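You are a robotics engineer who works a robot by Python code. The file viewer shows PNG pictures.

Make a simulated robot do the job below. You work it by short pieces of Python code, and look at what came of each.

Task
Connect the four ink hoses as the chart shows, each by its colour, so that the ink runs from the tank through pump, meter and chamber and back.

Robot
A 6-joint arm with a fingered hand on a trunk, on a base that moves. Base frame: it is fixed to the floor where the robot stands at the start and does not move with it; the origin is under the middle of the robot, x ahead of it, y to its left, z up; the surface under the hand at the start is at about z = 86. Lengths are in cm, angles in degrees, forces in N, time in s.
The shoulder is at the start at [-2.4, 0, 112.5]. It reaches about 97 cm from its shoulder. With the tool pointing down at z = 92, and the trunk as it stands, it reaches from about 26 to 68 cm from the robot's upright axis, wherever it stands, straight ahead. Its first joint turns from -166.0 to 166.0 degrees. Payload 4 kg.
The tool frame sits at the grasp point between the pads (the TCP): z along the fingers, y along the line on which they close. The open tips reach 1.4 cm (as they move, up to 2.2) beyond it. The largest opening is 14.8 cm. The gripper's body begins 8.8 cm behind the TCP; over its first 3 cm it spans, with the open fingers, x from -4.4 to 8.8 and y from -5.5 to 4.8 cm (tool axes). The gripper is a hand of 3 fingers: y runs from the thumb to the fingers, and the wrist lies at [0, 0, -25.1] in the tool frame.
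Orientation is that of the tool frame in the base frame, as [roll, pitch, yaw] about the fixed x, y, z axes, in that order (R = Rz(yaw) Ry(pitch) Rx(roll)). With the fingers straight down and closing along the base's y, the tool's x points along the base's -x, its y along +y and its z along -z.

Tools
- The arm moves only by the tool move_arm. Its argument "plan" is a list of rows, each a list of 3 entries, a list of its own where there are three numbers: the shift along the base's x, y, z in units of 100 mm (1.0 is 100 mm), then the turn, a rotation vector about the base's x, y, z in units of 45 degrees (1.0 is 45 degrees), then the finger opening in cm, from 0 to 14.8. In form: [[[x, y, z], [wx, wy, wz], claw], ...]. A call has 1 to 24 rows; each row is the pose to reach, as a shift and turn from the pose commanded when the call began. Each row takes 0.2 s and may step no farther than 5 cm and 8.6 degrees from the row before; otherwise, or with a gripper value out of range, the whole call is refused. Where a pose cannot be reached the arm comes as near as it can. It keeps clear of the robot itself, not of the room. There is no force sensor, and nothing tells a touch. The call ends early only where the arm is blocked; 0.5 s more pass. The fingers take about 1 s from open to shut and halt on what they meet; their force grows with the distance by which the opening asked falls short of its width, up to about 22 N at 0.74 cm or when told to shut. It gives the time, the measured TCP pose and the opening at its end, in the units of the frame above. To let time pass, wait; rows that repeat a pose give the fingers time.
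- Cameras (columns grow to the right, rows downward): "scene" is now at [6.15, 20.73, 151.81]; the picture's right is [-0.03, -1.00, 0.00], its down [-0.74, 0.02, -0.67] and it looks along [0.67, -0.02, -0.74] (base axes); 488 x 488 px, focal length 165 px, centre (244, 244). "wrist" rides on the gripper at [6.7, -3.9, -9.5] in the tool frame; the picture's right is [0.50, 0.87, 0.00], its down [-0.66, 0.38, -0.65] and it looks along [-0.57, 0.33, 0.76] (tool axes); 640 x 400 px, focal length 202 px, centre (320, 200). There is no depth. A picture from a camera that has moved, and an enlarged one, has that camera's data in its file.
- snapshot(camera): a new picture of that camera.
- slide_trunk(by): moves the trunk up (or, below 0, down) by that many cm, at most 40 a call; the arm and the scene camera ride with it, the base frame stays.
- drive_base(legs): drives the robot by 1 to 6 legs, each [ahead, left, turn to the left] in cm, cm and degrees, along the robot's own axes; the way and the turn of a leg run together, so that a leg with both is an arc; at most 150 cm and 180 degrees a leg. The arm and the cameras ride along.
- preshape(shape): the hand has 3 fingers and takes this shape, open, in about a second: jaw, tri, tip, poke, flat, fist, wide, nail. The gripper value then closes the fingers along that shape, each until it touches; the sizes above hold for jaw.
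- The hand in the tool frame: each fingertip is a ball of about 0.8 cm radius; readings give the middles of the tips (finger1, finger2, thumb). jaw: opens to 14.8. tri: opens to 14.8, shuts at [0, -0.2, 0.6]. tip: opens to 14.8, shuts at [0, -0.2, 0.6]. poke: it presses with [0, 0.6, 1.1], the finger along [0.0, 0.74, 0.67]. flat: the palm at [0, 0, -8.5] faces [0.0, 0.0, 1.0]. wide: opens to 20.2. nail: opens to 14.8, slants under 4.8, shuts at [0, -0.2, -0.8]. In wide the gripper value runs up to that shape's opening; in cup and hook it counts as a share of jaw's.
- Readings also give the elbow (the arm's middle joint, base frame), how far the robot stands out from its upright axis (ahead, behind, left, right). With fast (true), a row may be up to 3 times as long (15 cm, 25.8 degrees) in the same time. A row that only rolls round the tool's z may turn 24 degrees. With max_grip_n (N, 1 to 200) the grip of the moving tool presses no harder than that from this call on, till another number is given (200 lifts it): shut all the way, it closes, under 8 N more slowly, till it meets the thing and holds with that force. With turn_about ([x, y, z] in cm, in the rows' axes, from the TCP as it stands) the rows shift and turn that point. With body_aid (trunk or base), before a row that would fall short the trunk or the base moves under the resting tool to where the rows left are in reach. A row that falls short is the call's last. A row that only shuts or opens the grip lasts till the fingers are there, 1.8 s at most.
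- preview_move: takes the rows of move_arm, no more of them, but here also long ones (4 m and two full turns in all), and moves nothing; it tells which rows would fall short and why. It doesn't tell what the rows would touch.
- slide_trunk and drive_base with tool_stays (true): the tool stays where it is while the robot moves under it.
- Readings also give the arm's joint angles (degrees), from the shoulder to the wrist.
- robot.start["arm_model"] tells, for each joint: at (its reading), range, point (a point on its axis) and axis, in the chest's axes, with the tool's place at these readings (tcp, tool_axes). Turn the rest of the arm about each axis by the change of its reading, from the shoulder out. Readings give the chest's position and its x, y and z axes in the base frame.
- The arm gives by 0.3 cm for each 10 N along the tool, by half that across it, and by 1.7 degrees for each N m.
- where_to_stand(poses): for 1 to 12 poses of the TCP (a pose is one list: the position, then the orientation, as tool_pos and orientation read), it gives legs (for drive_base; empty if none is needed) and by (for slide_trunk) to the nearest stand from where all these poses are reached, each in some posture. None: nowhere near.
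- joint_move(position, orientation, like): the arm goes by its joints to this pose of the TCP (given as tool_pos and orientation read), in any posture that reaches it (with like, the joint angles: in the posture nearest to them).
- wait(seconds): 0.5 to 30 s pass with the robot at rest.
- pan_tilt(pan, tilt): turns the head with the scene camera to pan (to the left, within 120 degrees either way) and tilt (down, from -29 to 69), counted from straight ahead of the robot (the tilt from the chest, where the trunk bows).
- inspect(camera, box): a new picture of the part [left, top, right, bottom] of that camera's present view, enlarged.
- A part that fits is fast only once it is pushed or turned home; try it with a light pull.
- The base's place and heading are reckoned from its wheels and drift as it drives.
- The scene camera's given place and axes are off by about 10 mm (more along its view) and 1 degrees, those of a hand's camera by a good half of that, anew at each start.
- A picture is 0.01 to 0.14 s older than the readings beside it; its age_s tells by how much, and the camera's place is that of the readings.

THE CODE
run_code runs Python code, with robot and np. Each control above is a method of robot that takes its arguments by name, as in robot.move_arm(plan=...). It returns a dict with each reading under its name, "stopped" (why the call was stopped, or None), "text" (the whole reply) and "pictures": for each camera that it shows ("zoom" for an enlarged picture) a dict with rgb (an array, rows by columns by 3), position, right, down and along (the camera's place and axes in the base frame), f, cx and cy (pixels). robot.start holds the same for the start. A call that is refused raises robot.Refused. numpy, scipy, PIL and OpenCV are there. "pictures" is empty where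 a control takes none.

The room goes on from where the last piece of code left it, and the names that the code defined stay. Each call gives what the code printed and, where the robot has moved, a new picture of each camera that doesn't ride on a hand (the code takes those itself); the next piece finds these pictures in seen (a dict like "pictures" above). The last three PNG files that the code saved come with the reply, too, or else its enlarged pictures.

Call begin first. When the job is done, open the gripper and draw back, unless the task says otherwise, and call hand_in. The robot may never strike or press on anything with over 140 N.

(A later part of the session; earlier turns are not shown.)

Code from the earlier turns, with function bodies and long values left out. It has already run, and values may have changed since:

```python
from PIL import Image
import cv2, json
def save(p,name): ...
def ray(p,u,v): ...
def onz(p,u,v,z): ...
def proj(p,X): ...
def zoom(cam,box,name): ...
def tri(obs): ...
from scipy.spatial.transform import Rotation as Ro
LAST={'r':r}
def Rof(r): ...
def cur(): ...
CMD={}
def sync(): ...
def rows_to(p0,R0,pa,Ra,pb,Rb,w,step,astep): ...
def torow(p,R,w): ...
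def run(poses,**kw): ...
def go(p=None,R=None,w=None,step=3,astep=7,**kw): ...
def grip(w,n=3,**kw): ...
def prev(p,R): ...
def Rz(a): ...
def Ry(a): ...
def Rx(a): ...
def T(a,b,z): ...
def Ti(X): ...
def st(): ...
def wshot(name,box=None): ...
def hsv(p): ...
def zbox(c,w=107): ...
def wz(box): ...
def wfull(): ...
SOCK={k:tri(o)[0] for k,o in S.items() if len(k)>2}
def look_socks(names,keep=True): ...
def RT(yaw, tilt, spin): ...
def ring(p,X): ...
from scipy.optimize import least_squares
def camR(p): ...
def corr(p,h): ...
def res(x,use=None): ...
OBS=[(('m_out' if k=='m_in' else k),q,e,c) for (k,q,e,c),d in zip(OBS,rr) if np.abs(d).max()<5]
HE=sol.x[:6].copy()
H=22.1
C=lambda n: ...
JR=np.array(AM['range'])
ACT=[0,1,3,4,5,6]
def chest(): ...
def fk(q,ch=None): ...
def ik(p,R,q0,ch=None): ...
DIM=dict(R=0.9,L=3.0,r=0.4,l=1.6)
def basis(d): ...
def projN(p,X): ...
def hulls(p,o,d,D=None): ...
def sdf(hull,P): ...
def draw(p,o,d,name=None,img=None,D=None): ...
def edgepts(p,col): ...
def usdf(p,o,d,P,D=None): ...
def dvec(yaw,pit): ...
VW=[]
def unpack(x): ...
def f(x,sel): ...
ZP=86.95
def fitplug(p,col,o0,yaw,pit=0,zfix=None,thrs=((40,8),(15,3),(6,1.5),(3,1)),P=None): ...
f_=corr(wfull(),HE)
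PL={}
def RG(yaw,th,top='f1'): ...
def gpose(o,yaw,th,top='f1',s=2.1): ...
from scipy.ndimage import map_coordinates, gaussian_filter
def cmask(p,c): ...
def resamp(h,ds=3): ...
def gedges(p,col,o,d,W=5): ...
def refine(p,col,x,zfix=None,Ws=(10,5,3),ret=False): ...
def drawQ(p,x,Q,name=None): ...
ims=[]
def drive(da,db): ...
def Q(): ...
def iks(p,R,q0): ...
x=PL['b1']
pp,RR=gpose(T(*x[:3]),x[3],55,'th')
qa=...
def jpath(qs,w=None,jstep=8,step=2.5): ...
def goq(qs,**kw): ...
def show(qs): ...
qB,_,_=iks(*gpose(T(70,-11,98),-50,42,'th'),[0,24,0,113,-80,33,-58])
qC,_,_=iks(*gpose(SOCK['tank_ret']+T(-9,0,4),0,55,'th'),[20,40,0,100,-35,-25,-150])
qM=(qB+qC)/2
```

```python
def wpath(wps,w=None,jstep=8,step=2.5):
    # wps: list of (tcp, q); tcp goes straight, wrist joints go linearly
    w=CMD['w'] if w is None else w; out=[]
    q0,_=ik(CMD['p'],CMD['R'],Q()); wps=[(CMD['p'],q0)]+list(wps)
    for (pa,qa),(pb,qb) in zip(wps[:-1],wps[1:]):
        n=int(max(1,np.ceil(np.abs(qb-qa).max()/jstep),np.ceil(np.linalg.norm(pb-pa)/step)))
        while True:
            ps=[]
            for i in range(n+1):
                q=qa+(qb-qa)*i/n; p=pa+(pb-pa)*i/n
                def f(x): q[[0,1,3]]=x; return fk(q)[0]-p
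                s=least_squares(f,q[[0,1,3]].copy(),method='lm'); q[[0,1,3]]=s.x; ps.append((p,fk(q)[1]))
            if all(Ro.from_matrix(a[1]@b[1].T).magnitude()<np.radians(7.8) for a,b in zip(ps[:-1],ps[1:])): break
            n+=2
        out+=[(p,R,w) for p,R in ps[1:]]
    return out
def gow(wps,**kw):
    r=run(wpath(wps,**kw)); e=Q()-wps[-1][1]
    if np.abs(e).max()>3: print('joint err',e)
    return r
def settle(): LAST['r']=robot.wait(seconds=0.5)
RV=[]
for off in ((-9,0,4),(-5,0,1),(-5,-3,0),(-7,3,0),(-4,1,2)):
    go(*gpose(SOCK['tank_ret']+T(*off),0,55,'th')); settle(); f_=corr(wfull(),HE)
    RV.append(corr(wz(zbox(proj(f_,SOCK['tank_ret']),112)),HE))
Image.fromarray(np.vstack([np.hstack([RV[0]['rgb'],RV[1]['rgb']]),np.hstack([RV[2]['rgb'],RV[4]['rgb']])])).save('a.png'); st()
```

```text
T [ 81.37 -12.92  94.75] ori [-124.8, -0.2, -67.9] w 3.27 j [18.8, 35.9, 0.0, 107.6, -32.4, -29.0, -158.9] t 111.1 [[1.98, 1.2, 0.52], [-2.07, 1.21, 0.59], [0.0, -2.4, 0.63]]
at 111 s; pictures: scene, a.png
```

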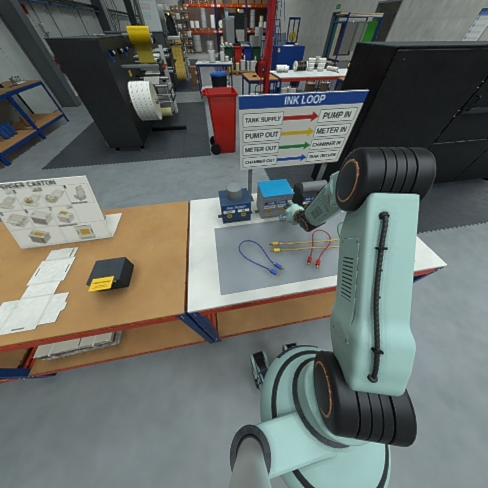

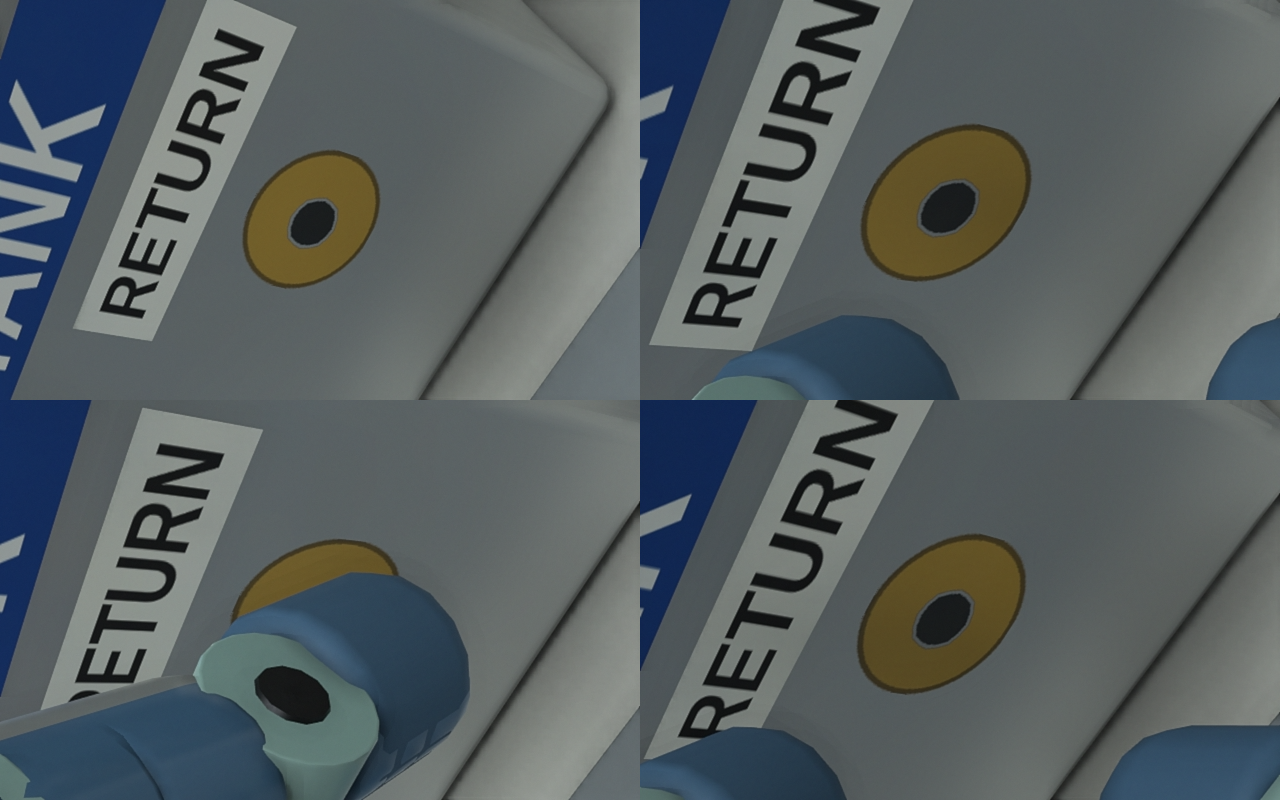

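```python
RR_=1.27
def ringedges(p,X,R0,dr=0.12,sign=-1):
    img=gaussian_filter(np.asarray(p['rgb']).astype(float),(0.6,0.6,0))[...,0]; gm=cmask(p,'gold')
    ph=np.linspace(0,2*np.pi,120,endpoint=False); t=np.arange(-dr,dr+1e-6,0.005); out=[]
    for a in ph:
        u=T(0,np.cos(a),np.sin(a)); P=projN(p,X+np.outer(R0+t,u))
        c=projN(p,np.array([X+u*(R0+sign*dr*1.0),X+u*(R0+sign*0.25)]))
        al=np.vstack([P,c])
        if al.min()<2 or al[:,0].max()>img.shape[1]-3 or al[:,1].max()>img.shape[0]-3: continue
        if not all(gm[int(round(y)),int(round(x))] for x,y in c): continue
        v=map_coordinates(img,[P[:,1],P[:,0]],order=1); G=sign*np.gradient(v); j=G.argmax()
        if j<3 or j>len(t)-4 or G[j]<1.2: continue
        lo,hi=max(0,j-8),j+9; w=np.maximum(G[lo:hi]-0.5*G[j],0); out.append((w[:,None]*P[lo:hi]).sum(0)/w.sum())
    return np.array(out).reshape(-1,2)
def onplane(p,P,X,n):
    D=p['along'][None]+np.outer((P[:,0]+.5-p['cx'])/p['f'],p['right'])+np.outer((P[:,1]+.5-p['cy'])/p['f'],p['down'])
    return p['position']+D*(((X-p['position'])@n)/(D@n))[:,None]
def ringres(p,P,X,R0,n=None):
    n=T(1,0,0) if n is None else n
    return (np.linalg.norm(onplane(p,P,X,n)-X,axis=1)-R0)*np.linalg.norm(X-p['position'])**-1*p['f']
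def ringinit(p,X):
    b=ring(p,X)
    if b is None: return np.array(X)
    return onplane(p,np.array([b[1][0]]),X,T(1,0,0))[0]
def fitring(p,X,init=True):
    X=ringinit(p,X) if init else np.array(X)
    for dr in (0.16,0.1,0.07):
        P=ringedges(p,X,RR_,dr)
        if len(P)<25: return X,P,99
        s=least_squares(lambda x:ringres(p,P,x,RR_),X,loss='cauchy',f_scale=0.7,x_scale=.1); X=s.x
    return X,P,float(np.median(np.abs(s.fun)))
EE=[]
for p in RV:
    X,P,e=fitring(p,SOCK['tank_ret']); print(Ti(X),len(P),e,np.linalg.norm(X-p['position'])); 
    if len(P)>100: EE.append((p,P))
def f(x):
    out=[]
    for i,(p,P) in enumerate(EE):
        q=dict(p); q['position']=p['position']+x[6+3*i:9+3*i]; out.append(ringres(q,P,x[:3],x[3],dvec(x[4],x[5])))
    return np.r_[np.concatenate(out),x[6:]/0.1*2]
s=least_squares(f,np.r_[SOCK['tank_ret'],RR_,0,0,np.zeros(3*len(EE))],loss='cauchy',f_scale=2.0); print(Ti(s.x[:3]),s.x[3:6].round(3).tolist(),s.x[6:])
```

```text
[ 86.69 -13.72  91.86] 120 0.1760730422945908 22.082220058740457
[ 86.93 -13.89  91.8 ] 120 0.19334113420213742 17.5154993200969
[ 86.86 -13.96  91.75] 44 0.10840652990340807 18.2864909034384
[ 86.85 -13.59  91.81] 120 0.1199896719683077 17.36260635447367
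[ 86.88 -13.78  91.92] 120 0.236919663851604 17.075857301128355
[ 87.34 -13.49  91.4 ] [1.318, -0.27, -0.298] [ 0.06 -0.04  0.07 -0.09  0.09  0.02 -0.01 -0.08 -0.03  0.01  0.04 -0.05]
at 111 s; pictures: none, as the robot has not moved
```

```python
RR_=1.315
pC,RC_=gpose(SOCK['tank_ret']+T(-9,0,5),0,55,'th'); go(pC,RC_)
pB,RB=gpose(T(70,-11,98),-50,42,'th'); qB=iks(pB,RB,qB)[0]
gow([((pB+pC)/2,qM),(pB,qB)])
x=PL['b1']
go(*gpose(T(62,-6,97),-105,55,'th')); go(*gpose(T(x[0],x[1],x[2]+4),x[3],55,'th')); settle(); st()
def measplug(col,x,w=130,zfix=None,coarse=True,name='b.png'):
    f_=corr(wfull(),HE); x=np.array(x,float)
    p=corr(wz(zbox(proj(f_,T(*x[:3])-0.6*dvec(*x[3:5])),w)),HE)
    if coarse: x,n,e=fitplug(p,col,T(*x[:3]),x[3],x[4],zfix=zfix)
    x,Q_,e=refine(p,col,x,zfix=zfix); drawQ(p,x,Q_,name); print('plug',x,[len(q) for q in Q_],round(e,2)); return x,p
wshot('a')
x,p=measplug('b',x)
```

```text
T [55.9  -1.42 92.09] ori [-125.1, -0.3, 155.1] w 3.27 j [-9.4, 47.8, 0.0, 85.2, -26.2, 90.4, -19.0] t 119.1 [[1.98, 1.2, 0.52], [-2.07, 1.21, 0.59], [0.0, -2.4, 0.63]]
plug [  54.54   -3.22   86.07 -144.74   13.61] [49, 23] 0.19
at 119 s; pictures: scene, a.png, b.png
```

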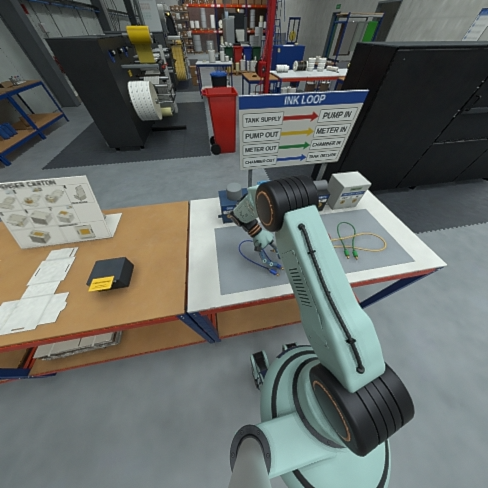

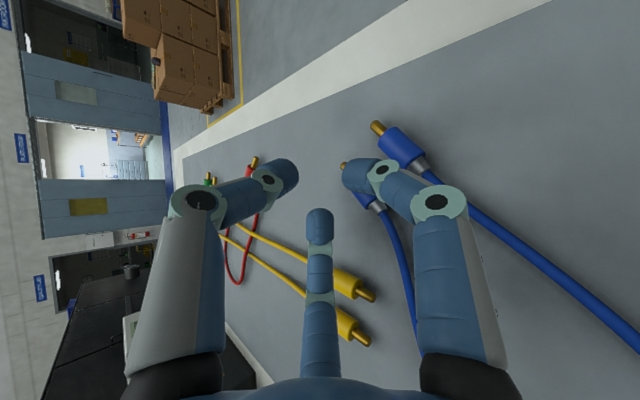

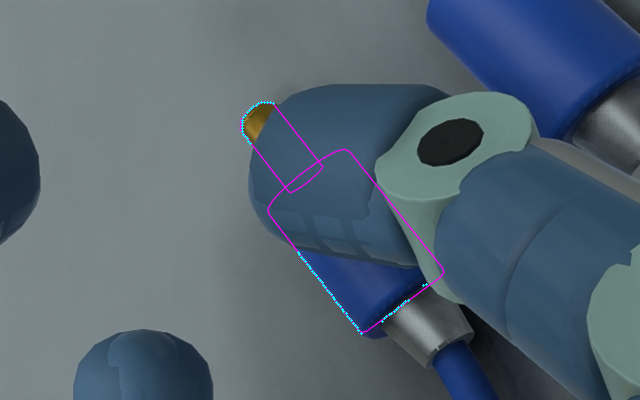

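```python
ALONG=np.array([-0.57,0.33,0.76])
def lookpose(x,th=55,top='th',d=5):
    pp,RR=gpose(T(*x[:3]),x[3],th,top); c=T(*x[:3])-0.8*dvec(x[3],0)
    return c-(d+1.5)*(RR@ALONG),RR
x=PL['b1']; go(*lookpose(x),w=6); settle(); st()
x,p=measplug('b',x); wshot('a')
```

```text
T [54.65  2.4  91.44] ori [-125.1, -0.4, 155.1] w 5.95 j [-13.4, 48.1, 0.0, 86.1, -23.5, 90.5, -15.9] t 120.5 [[3.13, 1.87, 0.63], [-3.33, 1.88, 0.61], [-0.03, -3.7, 0.6]]
plug [  54.52   -2.62   86.93 -137.25    0.8 ] [113, 46] 0.17
at 120 s; pictures: scene, b.png, a.png
```

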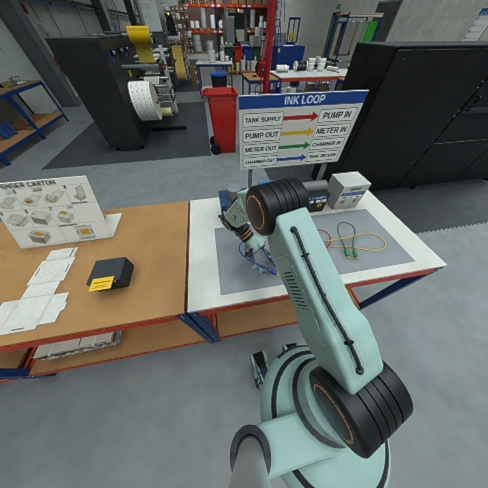

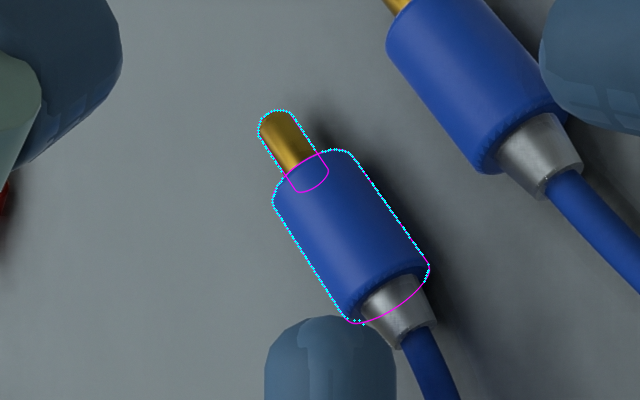

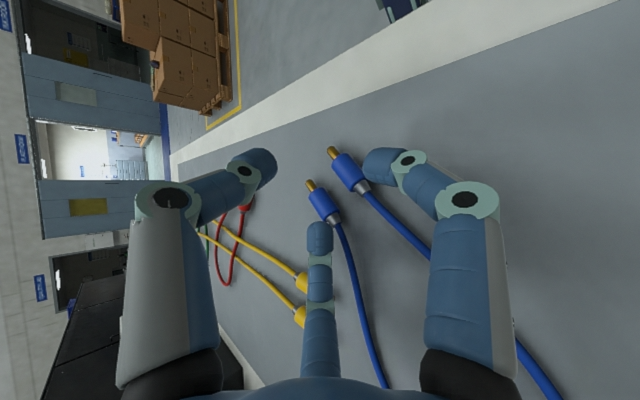

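```python
x=np.array([54.5,-2.66,86.95,-137.1,0]); o=T(*x[:3])
pp,RR=gpose(o,x[3],55,'th')
go(pp+[0,0,3.5],RR,w=3.2); go(pp+[0,0,0.4],step=1); settle(); st()
wshot('a'); wshot('b',zbox((320,190),160))
def tipsW():
    p,R=cur(); return np.array([Ti(p+R@t) for t in LAST['r']['fingertips']])
print(tipsW())
```

```text
T [56.06 -1.4  88.53] ori [-125.1, -0.3, 155.1] w 3.12 j [-9.4, 51.9, 0.0, 83.7, -26.3, 88.0, -17.9] t 123.0 [[2.08, 1.24, 0.59], [-2.19, 1.18, 0.67], [0.0, -2.42, 0.62]]
[[54.81  0.28 87.19]
 [57.64 -2.91 87.17]
 [54.68 -2.71 90.15]]
at 123 s; pictures: scene, a.png, b.png
```

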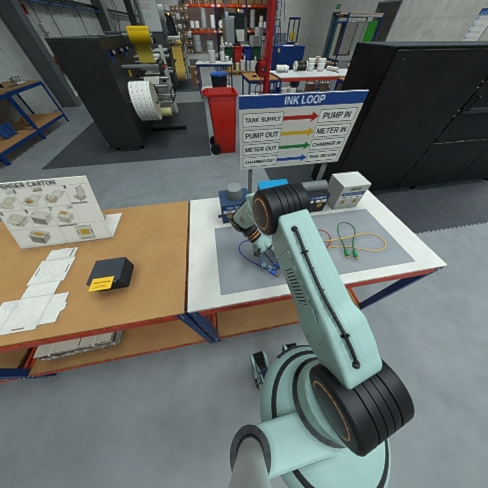

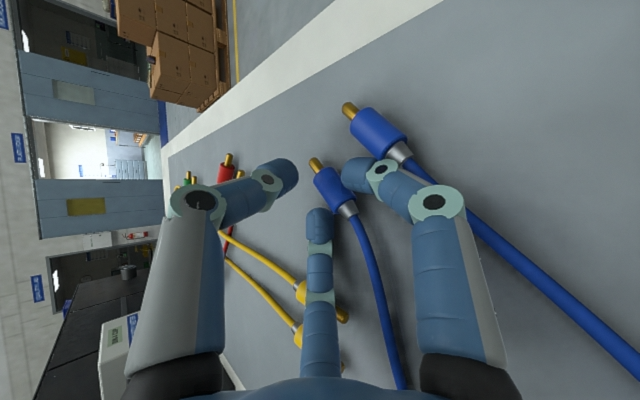

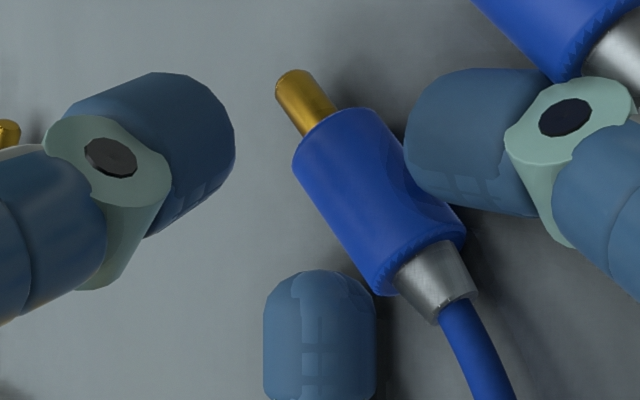

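```python
go(pp+[0,0,-0.05],step=0.25); st(); print(tipsW())
ims=[]
for w in (2.2,1.5,0.7,0):
    grip(w,3); settle(); st(); print(np.hypot(*np.array(LAST['r']['fingertips'])[:,:2].T),tipsW()[:,2])
    ims.append(wz(zbox((320,190),150))['rgb'])
Image.fromarray(np.vstack([np.hstack(ims[:2]),np.hstack(ims[2:])])).save('a.png')
```

```text
T [56.13 -1.29 88.15] ori [-125.1, -0.3, 155.1] w 3.16 j [-9.4, 52.4, 0.0, 83.3, -26.3, 87.9, -17.8] t 123.9 [[2.01, 0.95, 0.54], [-2.09, 1.05, 0.64], [0.0, -2.42, 0.62]]
[[54.83  0.25 87.07]
 [57.61 -2.76 86.91]
 [54.75 -2.59 89.77]]
T [56.06 -1.35 88.17] ori [-125.1, -0.3, 155.1] w 2.37 j [-9.4, 52.5, 0.0, 83.4, -26.3, 87.8, -17.8] t 125.9 [[1.5, 0.55, 0.41], [-1.47, 0.53, 0.42], [0.03, -1.27, 0.38]]
[1.6  1.56 1.27] [87.49 87.49 88.99]
T [56.05 -1.33 88.19] ori [-125.1, -0.3, 155.1] w 2.01 j [-9.4, 52.5, 0.0, 83.4, -26.2, 87.8, -17.8] t 127.7 [[1.23, 0.47, 0.31], [-1.21, -0.24, 0.19], [0.0, -0.6, -0.05]]
[1.32 1.23 0.6 ] [87.63 88.27 88.71]
T [56.04 -1.32 88.2 ] ori [-125.1, -0.3, 155.1] w 2.02 j [-9.4, 52.4, 0.0, 83.4, -26.2, 87.8, -17.8] t 129.1 [[1.21, 0.43, 0.26], [-1.15, -0.2, 0.08], [-0.07, -0.53, -0.08]]
[1.28 1.17 0.53] [87.71 88.31 88.68]
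T [56.04 -1.32 88.2 ] ori [-125.1, -0.3, 155.1] w 2.02 j [-9.4, 52.4, 0.0, 83.4, -26.2, 87.8, -17.8] t 130.4 [[1.21, 0.43, 0.26], [-1.15, -0.2, 0.08], [-0.07, -0.53, -0.08]]
[1.28 1.17 0.53] [87.71 88.31 88.68]
at 130 s; pictures: scene, a.png
```

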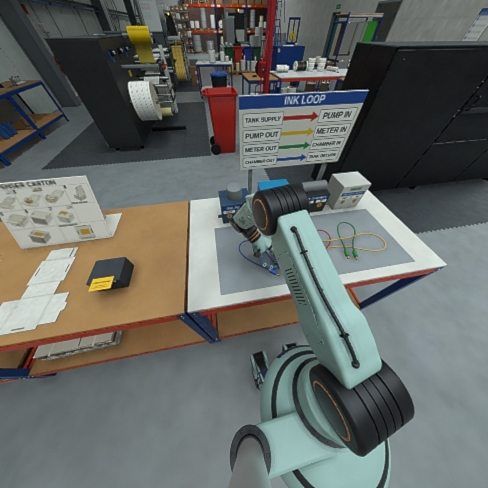

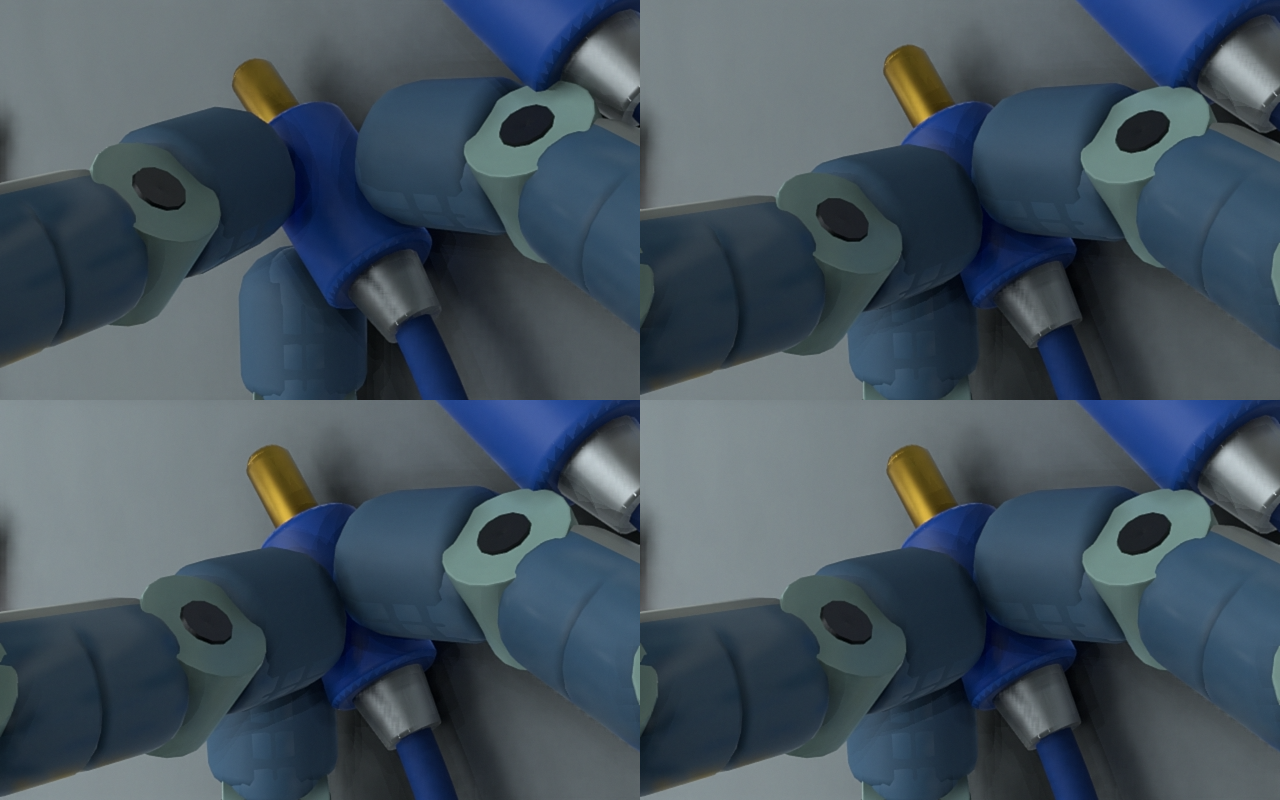

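```python
pz=corr(wz(zbox((320,190),150)),HE); out=[]
xx=x.copy()
for im in ims:
    p=dict(pz); p['rgb']=im
    x1,n,e=fitplug(p,'b',T(*xx[:3]),xx[3],xx[4]); x1,Q_,e=refine(p,'b',x1); print(x1,[len(q) for q in Q_],e); out.append(drawQ(p,x1,Q_)); xx=x1
Image.fromarray(np.vstack([np.hstack(out[:2]),np.hstack(out[2:])])).save('a.png')
print(LAST['r']['text'])
```

```text
[  54.71   -2.8    87.33 -138.37   -0.52] [78, 46] 0.3378100349376041
[  54.53   -3.32   86.64 -148.98    6.66] [45, 58] 1.2436699951882417
[  54.53   -3.27   86.59 -150.21    5.88] [45, 40] 0.4553664949864924
[  54.53   -3.28   86.59 -150.18    5.81] [44, 44] 0.45825928453609777
time_s: 130.4
tool_pos: [52.42, 19.86, 88.2]
orientation: [-125.1, -0.3, 155.1]
width: 2.02
shape: jaw
fingertips: [[1.21, 0.43, 0.26], [-1.15, -0.2, 0.08], [-0.07, -0.53, -0.08]]
joint angles: [-9.4, 52.4, 0.0, 83.4, -26.2, 87.8, -17.8]
elbow: [41.67, 25.06, 127.89]
trunk travel left (down, up): [-27.5, 4.2]
robot x, y, heading: [15.0, 7.38, 23.8]
stands out: [61.4, 27.8, 34.8, 26.0]
chest position: [10.03, 5.32, 113.1]
chest axes: [[0.906, 0.4022, -0.1321], [-0.4058, 0.914, -0.0001], [0.1207, 0.0537, 0.9912]]
head pan, tilt: [-12.0, 51.9]
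at 130 s; pictures: a.png
```

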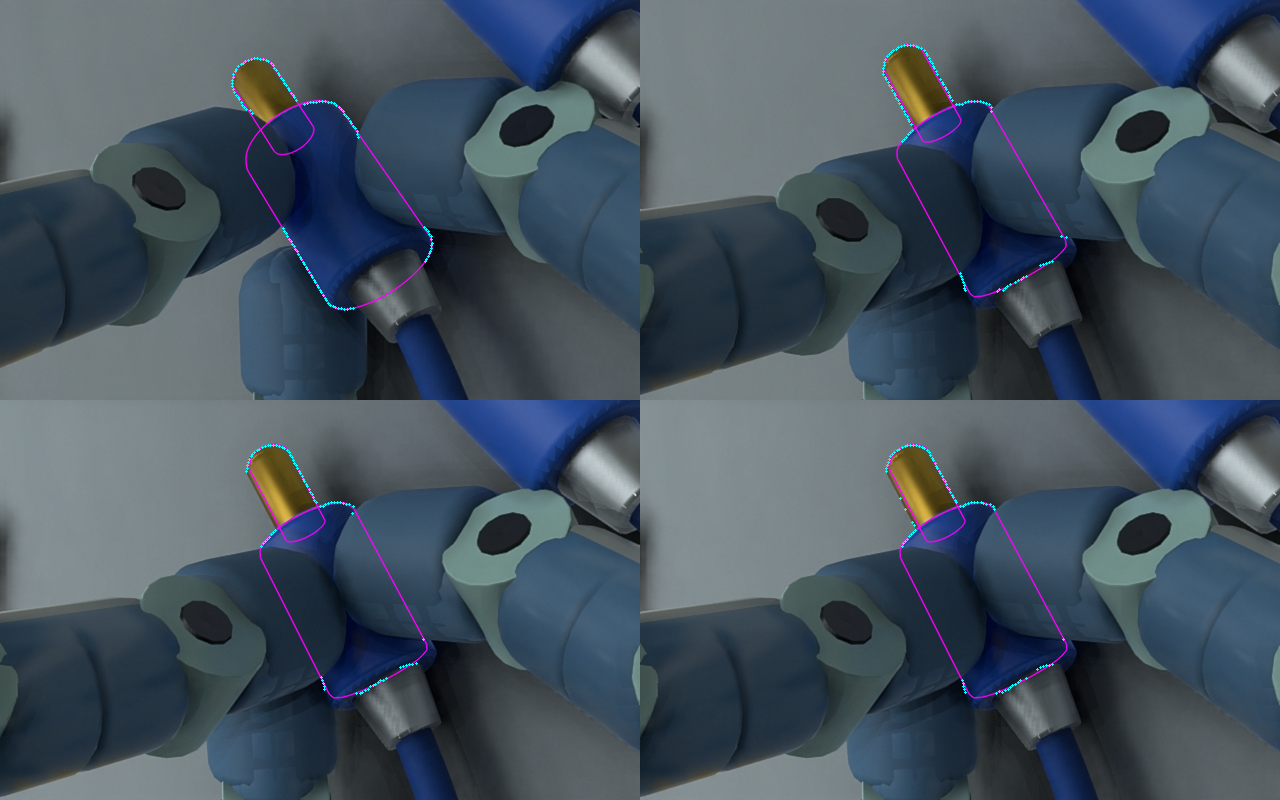

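```python
grip(3.2,4); go(pp+[0,0,4.5],step=1.5)
for th in (55,45,35):
    pq,Rq=gpose(T(48.5,9,ZP),-137,th,'th')
    go(pq+[0,0,4],Rq); go(pq+[0,0,0.8],step=1)
    for dz in (0.5,0.3,0.1,-0.1,-0.3):
        go(pq+[0,0,dz]); t=np.array(LAST['r']['fingertips']); print(th,dz,'tcp dz',round(LAST['r']['tool_pos'][2]-pq[2],2),t[:2].ravel(),tipsW()[:2,2])
    go(pq+[0,0,4])
```

```text
55 0.5 tcp dz 0.62 [ 2.13  1.21  0.65 -2.1   1.23  0.63] [87.37 87.34]
55 0.3 tcp dz 0.21 [ 2.13  1.21  0.65 -2.1   1.23  0.63] [86.96 86.93]
55 0.1 tcp dz 0.28 [ 2.08  1.1   0.58 -2.07  1.12  0.6 ] [87.16 87.11]
55 -0.1 tcp dz 0.16 [ 2.17  1.01  0.53 -2.08  0.97  0.58] [87.14 87.12]
55 -0.3 tcp dz 0.06 [ 2.1   0.98  0.56 -2.13  0.88  0.49] [87.05 87.15]
45 0.5 tcp dz 0.74 [ 2.08  1.16  0.65 -2.07  1.36  0.6 ] [87.53 87.42]
45 0.3 tcp dz 0.43 [ 2.08  1.16  0.65 -2.11  1.2   0.67] [87.22 87.17]
45 0.1 tcp dz 0.25 [ 2.11  1.2   0.58 -2.13  1.08  0.61] [87.06 87.12]
45 -0.1 tcp dz 0.13 [ 2.15  1.02  0.42 -2.08  1.04  0.54] [87.18 87.08]
45 -0.3 tcp dz 0.1 [ 2.15  1.02  0.42 -2.08  1.04  0.54] [87.15 87.05]
35 0.5 tcp dz 0.4 [ 2.14  1.17  0.59 -2.07  1.21  0.61] [87.26 87.2 ]
35 0.3 tcp dz 0.39 [ 2.14  1.17  0.59 -2.07  1.21  0.61] [87.25 87.19]
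35 0.1 tcp dz 0.25 [ 2.15  1.1   0.66 -2.07  1.21  0.61] [87.09 87.05]
35 -0.1 tcp dz 0.17 [ 2.13  0.99  0.65 -2.06  0.96  0.58] [87.08 87.14]
35 -0.3 tcp dz 0.13 [ 2.1   1.01  0.45 -2.13  0.94  0.48] [87.19 87.19]
at 151 s; pictures: scene
```

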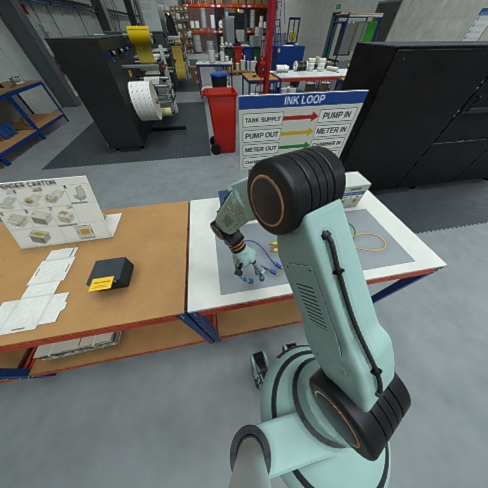

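```python
go(*gpose(T(52,4,ZP+5),-137,55,'th'))
go(*lookpose(x),w=6); settle()
x,p=measplug('b',x); wshot('c')
```

```text
plug [  54.52   -2.73   87.11 -141.92    0.73] [111, 48] 0.16
at 154 s; pictures: scene, b.png, c.png
```

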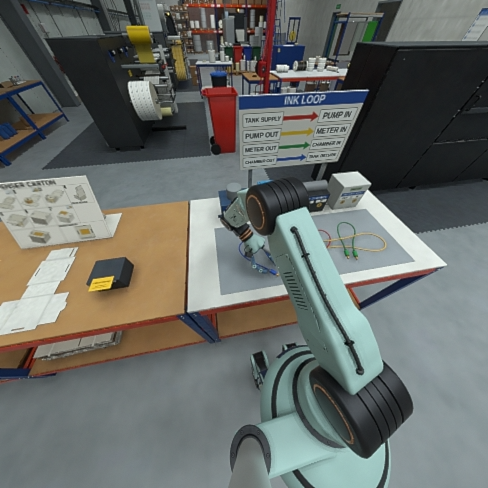

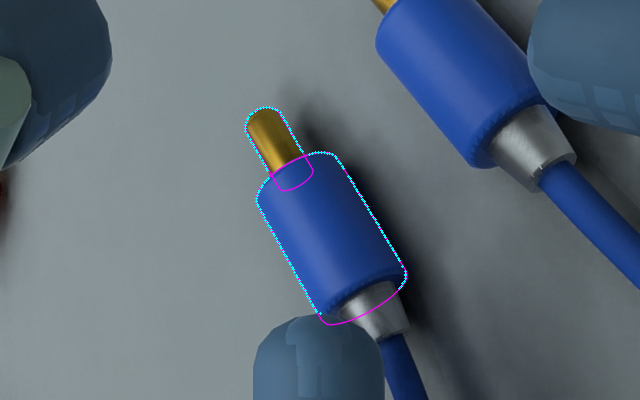

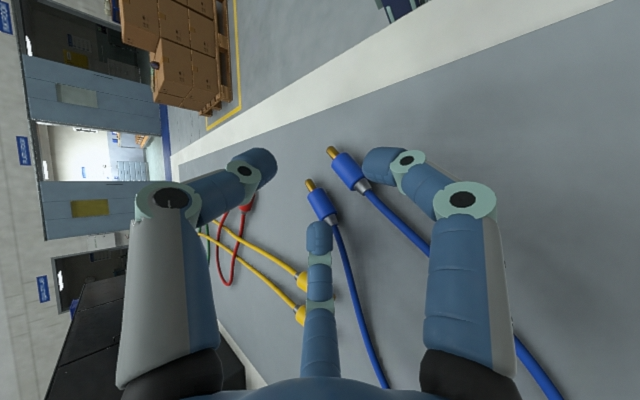

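```python
allp=VW+RV+[p,pz]
rel=np.array([np.r_[q['tR'].T@(q['position']-q['tp']),Ro.from_matrix(q['tR'].T@camR(q)).as_rotvec(degrees=True)] for q in allp])
print(rel.mean(0),rel.std(0))
rel0=np.array([np.r_[q['tR'].T@(corr(q,HE)['position']-q['tp']),Ro.from_matrix(q['tR'].T@camR(corr(q,HE))).as_rotvec(degrees=True)] for k,q,e,c in OBS]); print(rel0.mean(0))
Rn=Ro.from_rotvec([-36.94,-21.33,57.35],degrees=True).as_matrix()
CP=np.array([6.7,-3.9,-9.46])+Rn@HE[:3]; CR=Ro.from_rotvec(rel.mean(0)[3:],degrees=True).as_matrix(); print(CP)
def cam(p,P=None,R=None):
    P=CMD['p'] if P is None else P; R=CMD['R'] if R is None else R
    q=dict(p); q['position']=P+R@CP; q['right'],q['down'],q['along']=(R@CR).T; q['cp']=P.copy(); q['cR']=R.copy(); return q
def fullcam(): return cam(dict(f=201.6,cx=320.,cy=200.))
def zat(X,w=130): return cam(wz(zbox(proj(fullcam(),X),w)))
def measplug(col,x,w=130,zfix=None,coarse=True,name='b.png'):
    x=np.array(x,float); p=zat(T(*x[:3])-0.6*dvec(*x[3:5]),w)
    if coarse: x,n,e=fitplug(p,col,T(*x[:3]),x[3],x[4],zfix=zfix)
    x,Q_,e=refine(p,col,x,zfix=zfix,Ws=(10,5,3) if coarse else (16,10,5,3)); p['ov']=drawQ(p,x,Q_,name); print('plug',x,[len(q) for q in Q_],round(e,2)); return x,p
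x,p=measplug('b',x); print(np.array(LAST['r']['tool_pos'])-CMD['p'],fk(Q())[0]-CMD['p'])
def inhand(x):
    o=CMD['R'].T@(T(*x[:3])-CMD['p']); d=CMD['R'].T@dvec(*x[3:5]); return o,d
def fromhand(o,d):
    X=Ti(CMD['p']+CMD['R']@o); D=Ti(CMD['R']@d); return np.r_[X,np.degrees(np.arctan2(D[1],D[0])),np.degrees(np.arcsin(D[2]))]
pp,RR=gpose(T(x[0],x[1],ZP),x[3],55,'th')
go(pp+[0,0,3.5],RR,w=3.2); go(pp+[0,0,0.5],step=1); go(pp+[0,0,-0.15],step=0.35); st()
grip(0,5,max_grip_n=5); settle(); st()
x1,p1=measplug('b',x+[0,0,.3,0,0],name=None)
hand=inhand(x1)
go(pp+[0,0,1.5],step=0.5); settle(); st()
x2,p2=measplug('b',fromhand(*hand),name=None)
Image.fromarray(np.hstack([p1['ov'],p2['ov']])).save('a.png')
```

```text
[  7.06  -4.23  -9.23 -37.8  -21.62  57.47] [0.11 0.11 0.1  0.09 0.08 0.07]
[  6.96  -4.27  -9.26 -37.72 -21.6   57.46]
[ 6.99 -4.23 -9.36]
plug [  54.64   -2.72   87.2  -141.78    0.91] [113, 48] 0.15
[ 0.03  0.06 -0.06] [-0.05  0.05  0.18]
T [56.38 -1.46 88.1 ] ori [-125.5, 0.1, 150.6] w 3.18 j [-7.9, 53.4, 0.0, 80.6, -23.8, 89.7, -16.6] t 156.6 [[1.96, 1.04, 0.53], [-2.08, 0.92, 0.52], [0.01, -2.42, 0.53]]
T [56.36 -1.55 87.97] ori [-125.1, 0.0, 150.6] w 1.17 j [-7.9, 53.6, 0.0, 80.7, -23.9, 89.6, -16.6] t 159.2 [[1.44, 0.64, 0.62], [-1.41, 0.53, 0.56], [-0.07, -1.19, 0.53]]
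plug [  54.53   -2.91   87.16 -142.21    0.61] [90, 49] 0.33
T [56.17 -1.48 89.72] ori [-125.1, 0.0, 150.6] w 1.14 j [-7.9, 51.6, 0.0, 81.6, -23.8, 90.6, -17.0] t 161.0 [[1.51, 0.65, 0.55], [-1.38, 0.74, 0.69], [-0.02, -0.96, 0.52]]
plug [  54.52   -2.94   88.58 -142.23   -1.91] [82, 49] 0.29
at 161 s; pictures: scene, b.png, a.png
```

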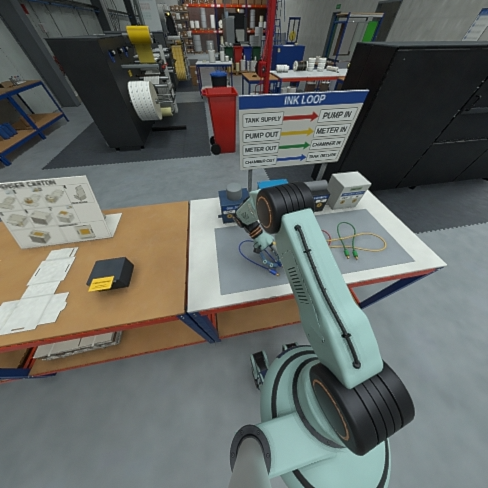

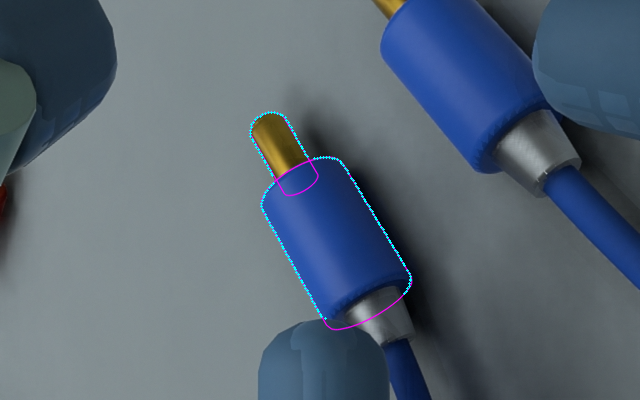

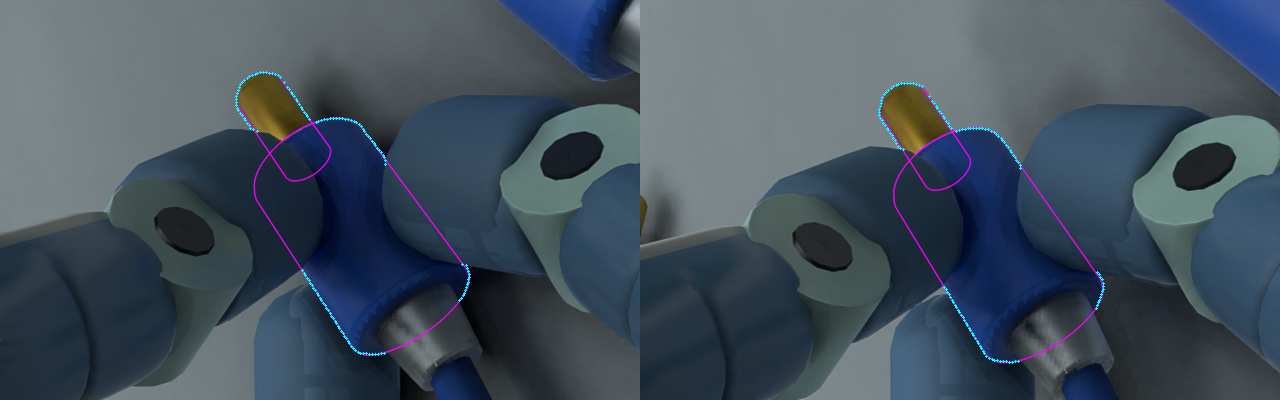

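```python
ims=[]
def chk(tag):
    global hand
    x2,p2=measplug('b',fromhand(*hand),name=None); hand=inhand(x2); print(tag,hand[0],hand[1],LAST['r']['width'],LAST['r']['fingertips']); ims.append(p2['ov'])
hand=inhand(x2)
LAST['r']=robot.wait(seconds=5); chk('5s')
LAST['r']=robot.wait(seconds=10); chk('15s')
grip(0,3,max_grip_n=8); settle(); chk('8N')
LAST['r']=robot.wait(seconds=10); chk('8N 10s')
Image.fromarray(np.vstack([np.hstack(ims[:2]),np.hstack(ims[2:])])).save('a.png')
```

```text
plug [  54.7    -3.14   88.29 -184.03   35.98] [44, 50] 0.55
5s [-0.36 -0.22  2.59] [ 0.54 -0.82  0.15] 1.18 [[1.51, 0.65, 0.55], [-1.38, 0.74, 0.69], [-0.02, -0.96, 0.52]]
plug [ 54.67  -3.1   88.33 175.41  35.52] [42, 52] 0.5
15s [-0.32 -0.25  2.57] [ 0.55 -0.82  0.16] 1.19 [[1.51, 0.65, 0.55], [-1.38, 0.74, 0.69], [-0.02, -0.96, 0.52]]
plug [ 54.7   -3.1   88.31 173.76  36.52] [42, 47] 0.46
8N [-0.33 -0.22  2.56] [ 0.56 -0.82  0.13] 1.06 [[1.51, 0.65, 0.55], [-1.42, 0.62, 0.58], [-0.02, -0.96, 0.52]]
plug [ 54.7   -3.11  88.28 173.71  35.78] [43, 49] 0.49
8N 10s [-0.34 -0.2   2.58] [ 0.57 -0.81  0.14] 1.1 [[1.51, 0.65, 0.55], [-1.37, 0.73, 0.58], [-0.02, -0.96, 0.52]]
at 187 s; pictures: scene, a.png
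```

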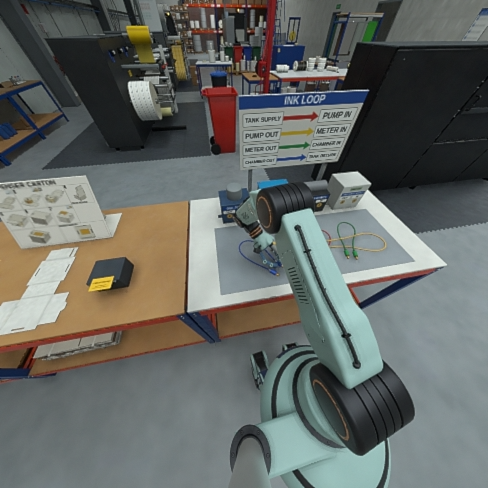

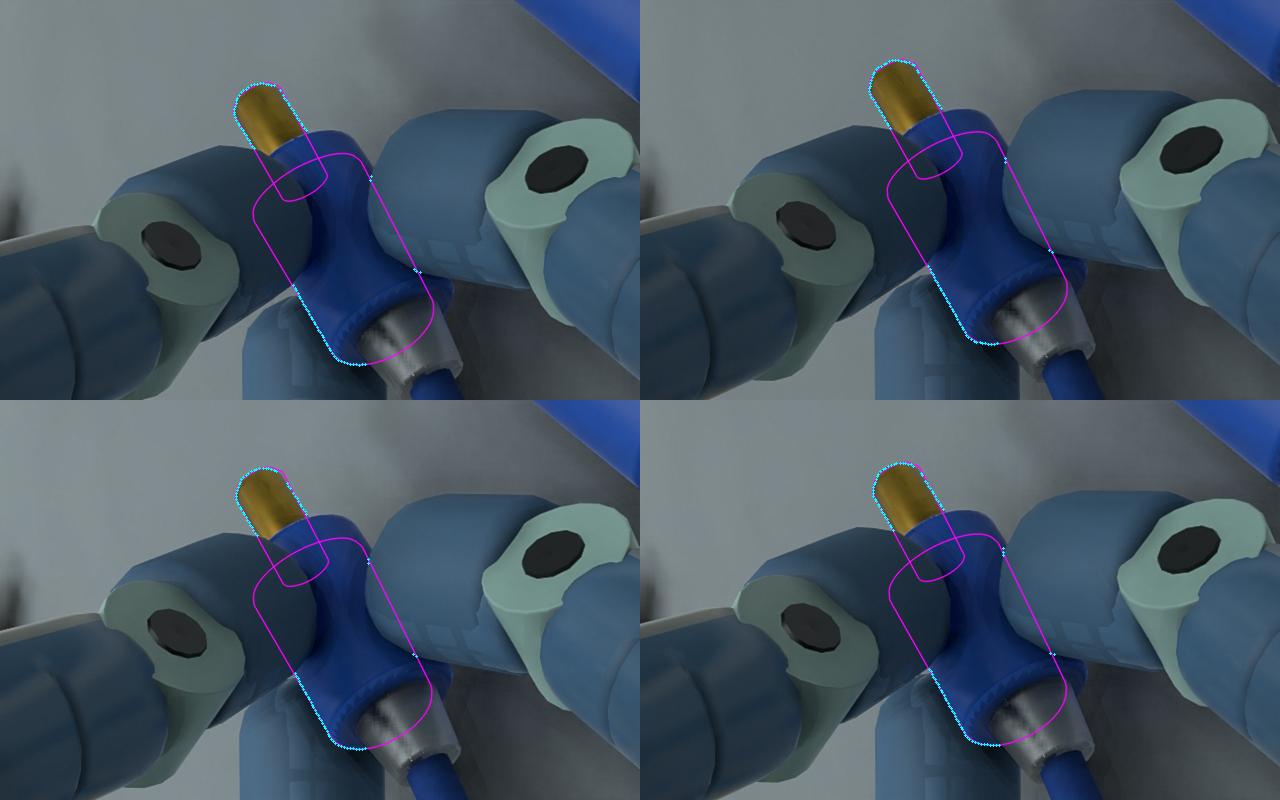

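```python
def refine(p,col,x,zfix=None,Ws=(10,5,3),pw=0.3):
    x=np.array(x,float); x0=x.copy()
    def f(x,Q_,W):
        h=hulls(p,T(*x[:3]),dvec(*x[3:5])); out=np.r_[sdf(h[0],Q_[0]),sdf(h[1],Q_[1])]
        fs=max(0.7,W/4); out=np.sign(out)*fs*np.sqrt(np.log1p((out/fs)**2))
        k=pw*W/3
        out=np.r_[out,(x[3:5]-x0[3:5])*k*0.5,(x[:3]-x0[:3])*k*3]
        return np.r_[out,(x[2]-zfix)*60,x[4]*2] if zfix else out
    for W in Ws:
        Q_=gedges(p,col,T(*x[:3]),dvec(*x[3:5]),W)
        s=least_squares(f,x,args=(Q_,W),x_scale=[.1,.1,.1,2,2],max_nfev=40); x=s.x
    n=len(Q_[0])+len(Q_[1])
    return x,Q_,float(np.median(np.abs(s.fun[:n])))
def track(col,x,w=120,name='b.png',Ws=(16,10,5,3,3),p=None,verbose=True):
    x=np.array(x,float); p=p or zat(T(*x[:3])-0.6*dvec(*x[3:5]),w)
    x,Q_,e=refine(p,col,x,Ws=Ws); p['ov']=drawQ(p,x,Q_,name)
    if verbose: print('plug',x,[len(q) for q in Q_],round(e,2))
    return x,p
x3,p3=track('b',x2); hand=inhand(x3); print(hand)
```

```text
plug [  54.54   -2.89   88.54 -143.33   -4.22] [87, 52] 0.29
(array([-0.07, -0.41,  2.43]), array([ 0.03, -0.51,  0.86]))
at 187 s; pictures: b.png
```

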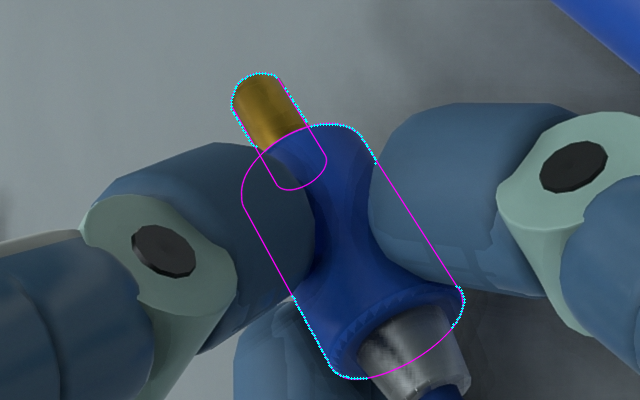

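```python
def szoom(X,w=110,name='a.png'):
    s=robot.snapshot(camera='scene')['pictures']['scene']; c=proj(s,X); l=int(np.clip(c[0]-w/2,0,488-w)); t=int(np.clip(c[1]-w/2,0,488-w))
    return zoom('scene',[l,t,l+w,t+w],name)
go(*gpose(T(55,-3,97),-140,55,'th'),step=1.5)
go(*gpose(T(60,-8,98),-105,55,'th'),step=1.5,astep=5)
go(*gpose(T(66,-11,99),-75,50,'th'),step=1.5,astep=5)
pB,RB=gpose(T(71,-13,99),-50,42,'th'); go(pB,RB,step=1.5,astep=5); st()
szoom(T(68,-5,90),130); wshot('c')
x3,p3=track('b',fromhand(*hand)); print(inhand(x3))
```

```text
T [ 69.78 -11.7  100.14] ori [-138.1, 0.0, -117.7] w 1.09 j [2.0, 20.1, 0.0, 114.9, -77.6, 31.2, -63.0] t 194.6 [[1.51, 0.65, 0.55], [-1.49, 0.48, 0.62], [-0.02, -0.96, 0.52]]
plug [ 71.15 -13.08  98.51 -52.13 -17.76] [83, 58] 0.31
(array([-0.07, -0.37,  2.48]), array([ 0.04, -0.5 ,  0.86]))
at 195 s; pictures: scene, a.png, c.png, b.png
```

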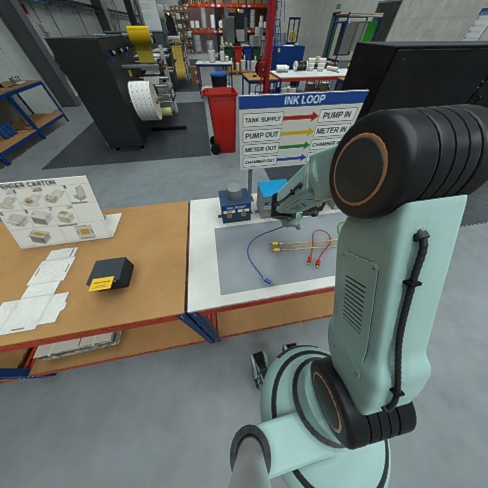

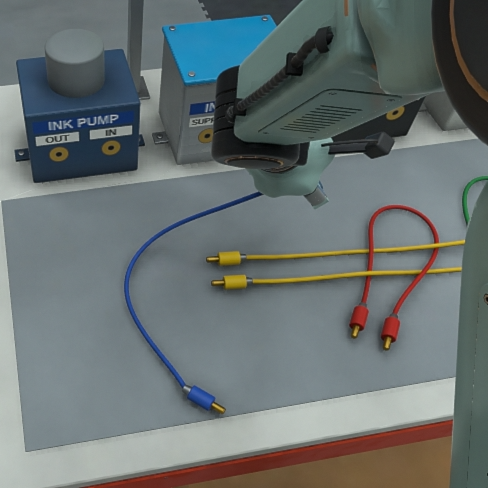

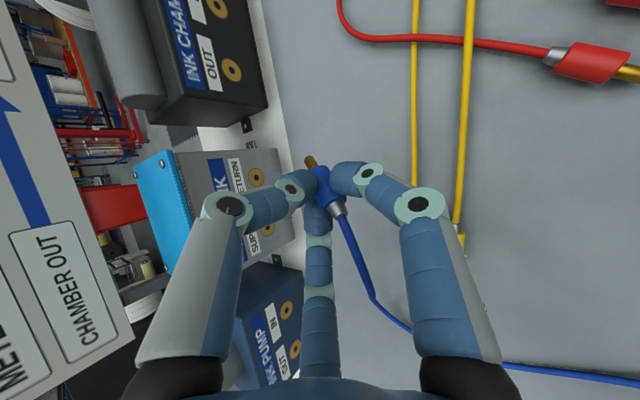

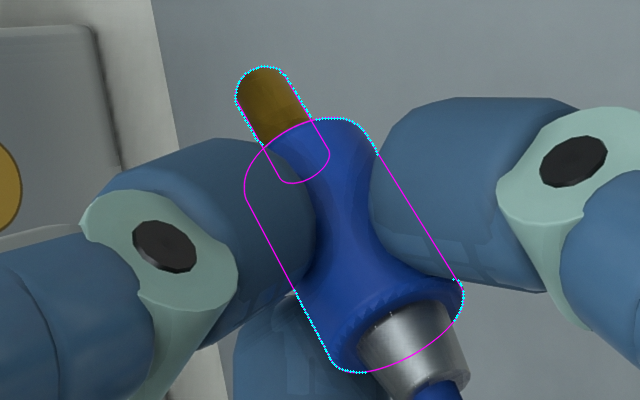

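```python
hand=inhand(x3)
def align(Rn,d,target):
    a=Rn@d; v=np.cross(a,target); s=np.linalg.norm(v)
    return Rn if s<1e-9 else Ro.from_rotvec(v/s*np.arctan2(s,a@target)).as_matrix()@Rn
def ppose(front,Rn,hand_):
    R=align(Rn,hand_[1],T(1,0,0)); return np.array(front)-R@hand_[0],R
K='tank_ret'
pC,RC_=ppose(SOCK[K]+T(-9,0,5),RG(0,55,'th'),hand); qC,e,b=iks(pC,RC_,qC); print(qC,e,b)
qB=Q(); qM=(qB+qC)/2; qM[4]=-75; qM[6]=-108; qM[5]=0
gow([((CMD['p']+pC)/2,qM),(pC,qC)],jstep=6); st()
go(*ppose(SOCK[K]+T(-4,0,0),CMD['R'],hand),step=1.5); settle(); st()
def both(col,K,w=130,name='b.png'):
    global hand
    x=fromhand(*hand); c=(T(*x[:3])-1.0*dvec(*x[3:5])+SOCK[K])/2
    x,p=track(col,x,name=None,w=112); hand=inhand(x)
    pr=zat(SOCK[K],112); X,P,e=fitring(pr,SOCK[K])
    img=np.asarray(pr['rgb']).astype(np.uint8).copy()
    for q in P: cv2.circle(img,(int(round(q[0])),int(round(q[1]))),1,(0,255,255),-1)
    Image.fromarray(np.hstack([p['ov'],img])).save(name)
    tip=T(*x[:3])+DIM['l']*dvec(*x[3:5])
    print('ring',Ti(X),len(P),round(e,2),'tip-ring',Ti(tip-X),'hand',hand[0],hand[1]); return x,X,len(P)
x,X,n=both('b',K); szoom(T(70,-8,90),130); wshot('c')
```

```text
[  23.74   30.31    0.    119.12  -35.12  -40.49 -161.63] 0.0 []
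T [ 75.96 -14.08  97.35] ori [-120.4, -0.1, -65.6] w 1.09 j [23.8, 30.2, 0.0, 118.8, -35.9, -40.1, -161.0] t 198.3 [[1.51, 0.65, 0.55], [-1.26, 0.62, 0.56], [-0.02, -0.96, 0.52]]
T [ 81.   -14.17  92.47] ori [-120.4, 0.0, -65.6] w 1.09 j [21.3, 40.3, 0.0, 108.2, -32.8, -39.0, -162.2] t 200.3 [[1.51, 0.65, 0.55], [-1.26, 0.62, 0.56], [-0.02, -0.96, 0.52]]
plug [ 83.2  -13.89  91.43  -0.26  -0.7 ] [85, 59] 0.37
ring [ 87.24 -13.34  91.4 ] 120 0.24 tip-ring [-2.47 -0.56  0.01] hand [-0.08 -0.32  2.52] [ 0.04 -0.49  0.87]
at 200 s; pictures: scene, b.png, a.png, c.png
```

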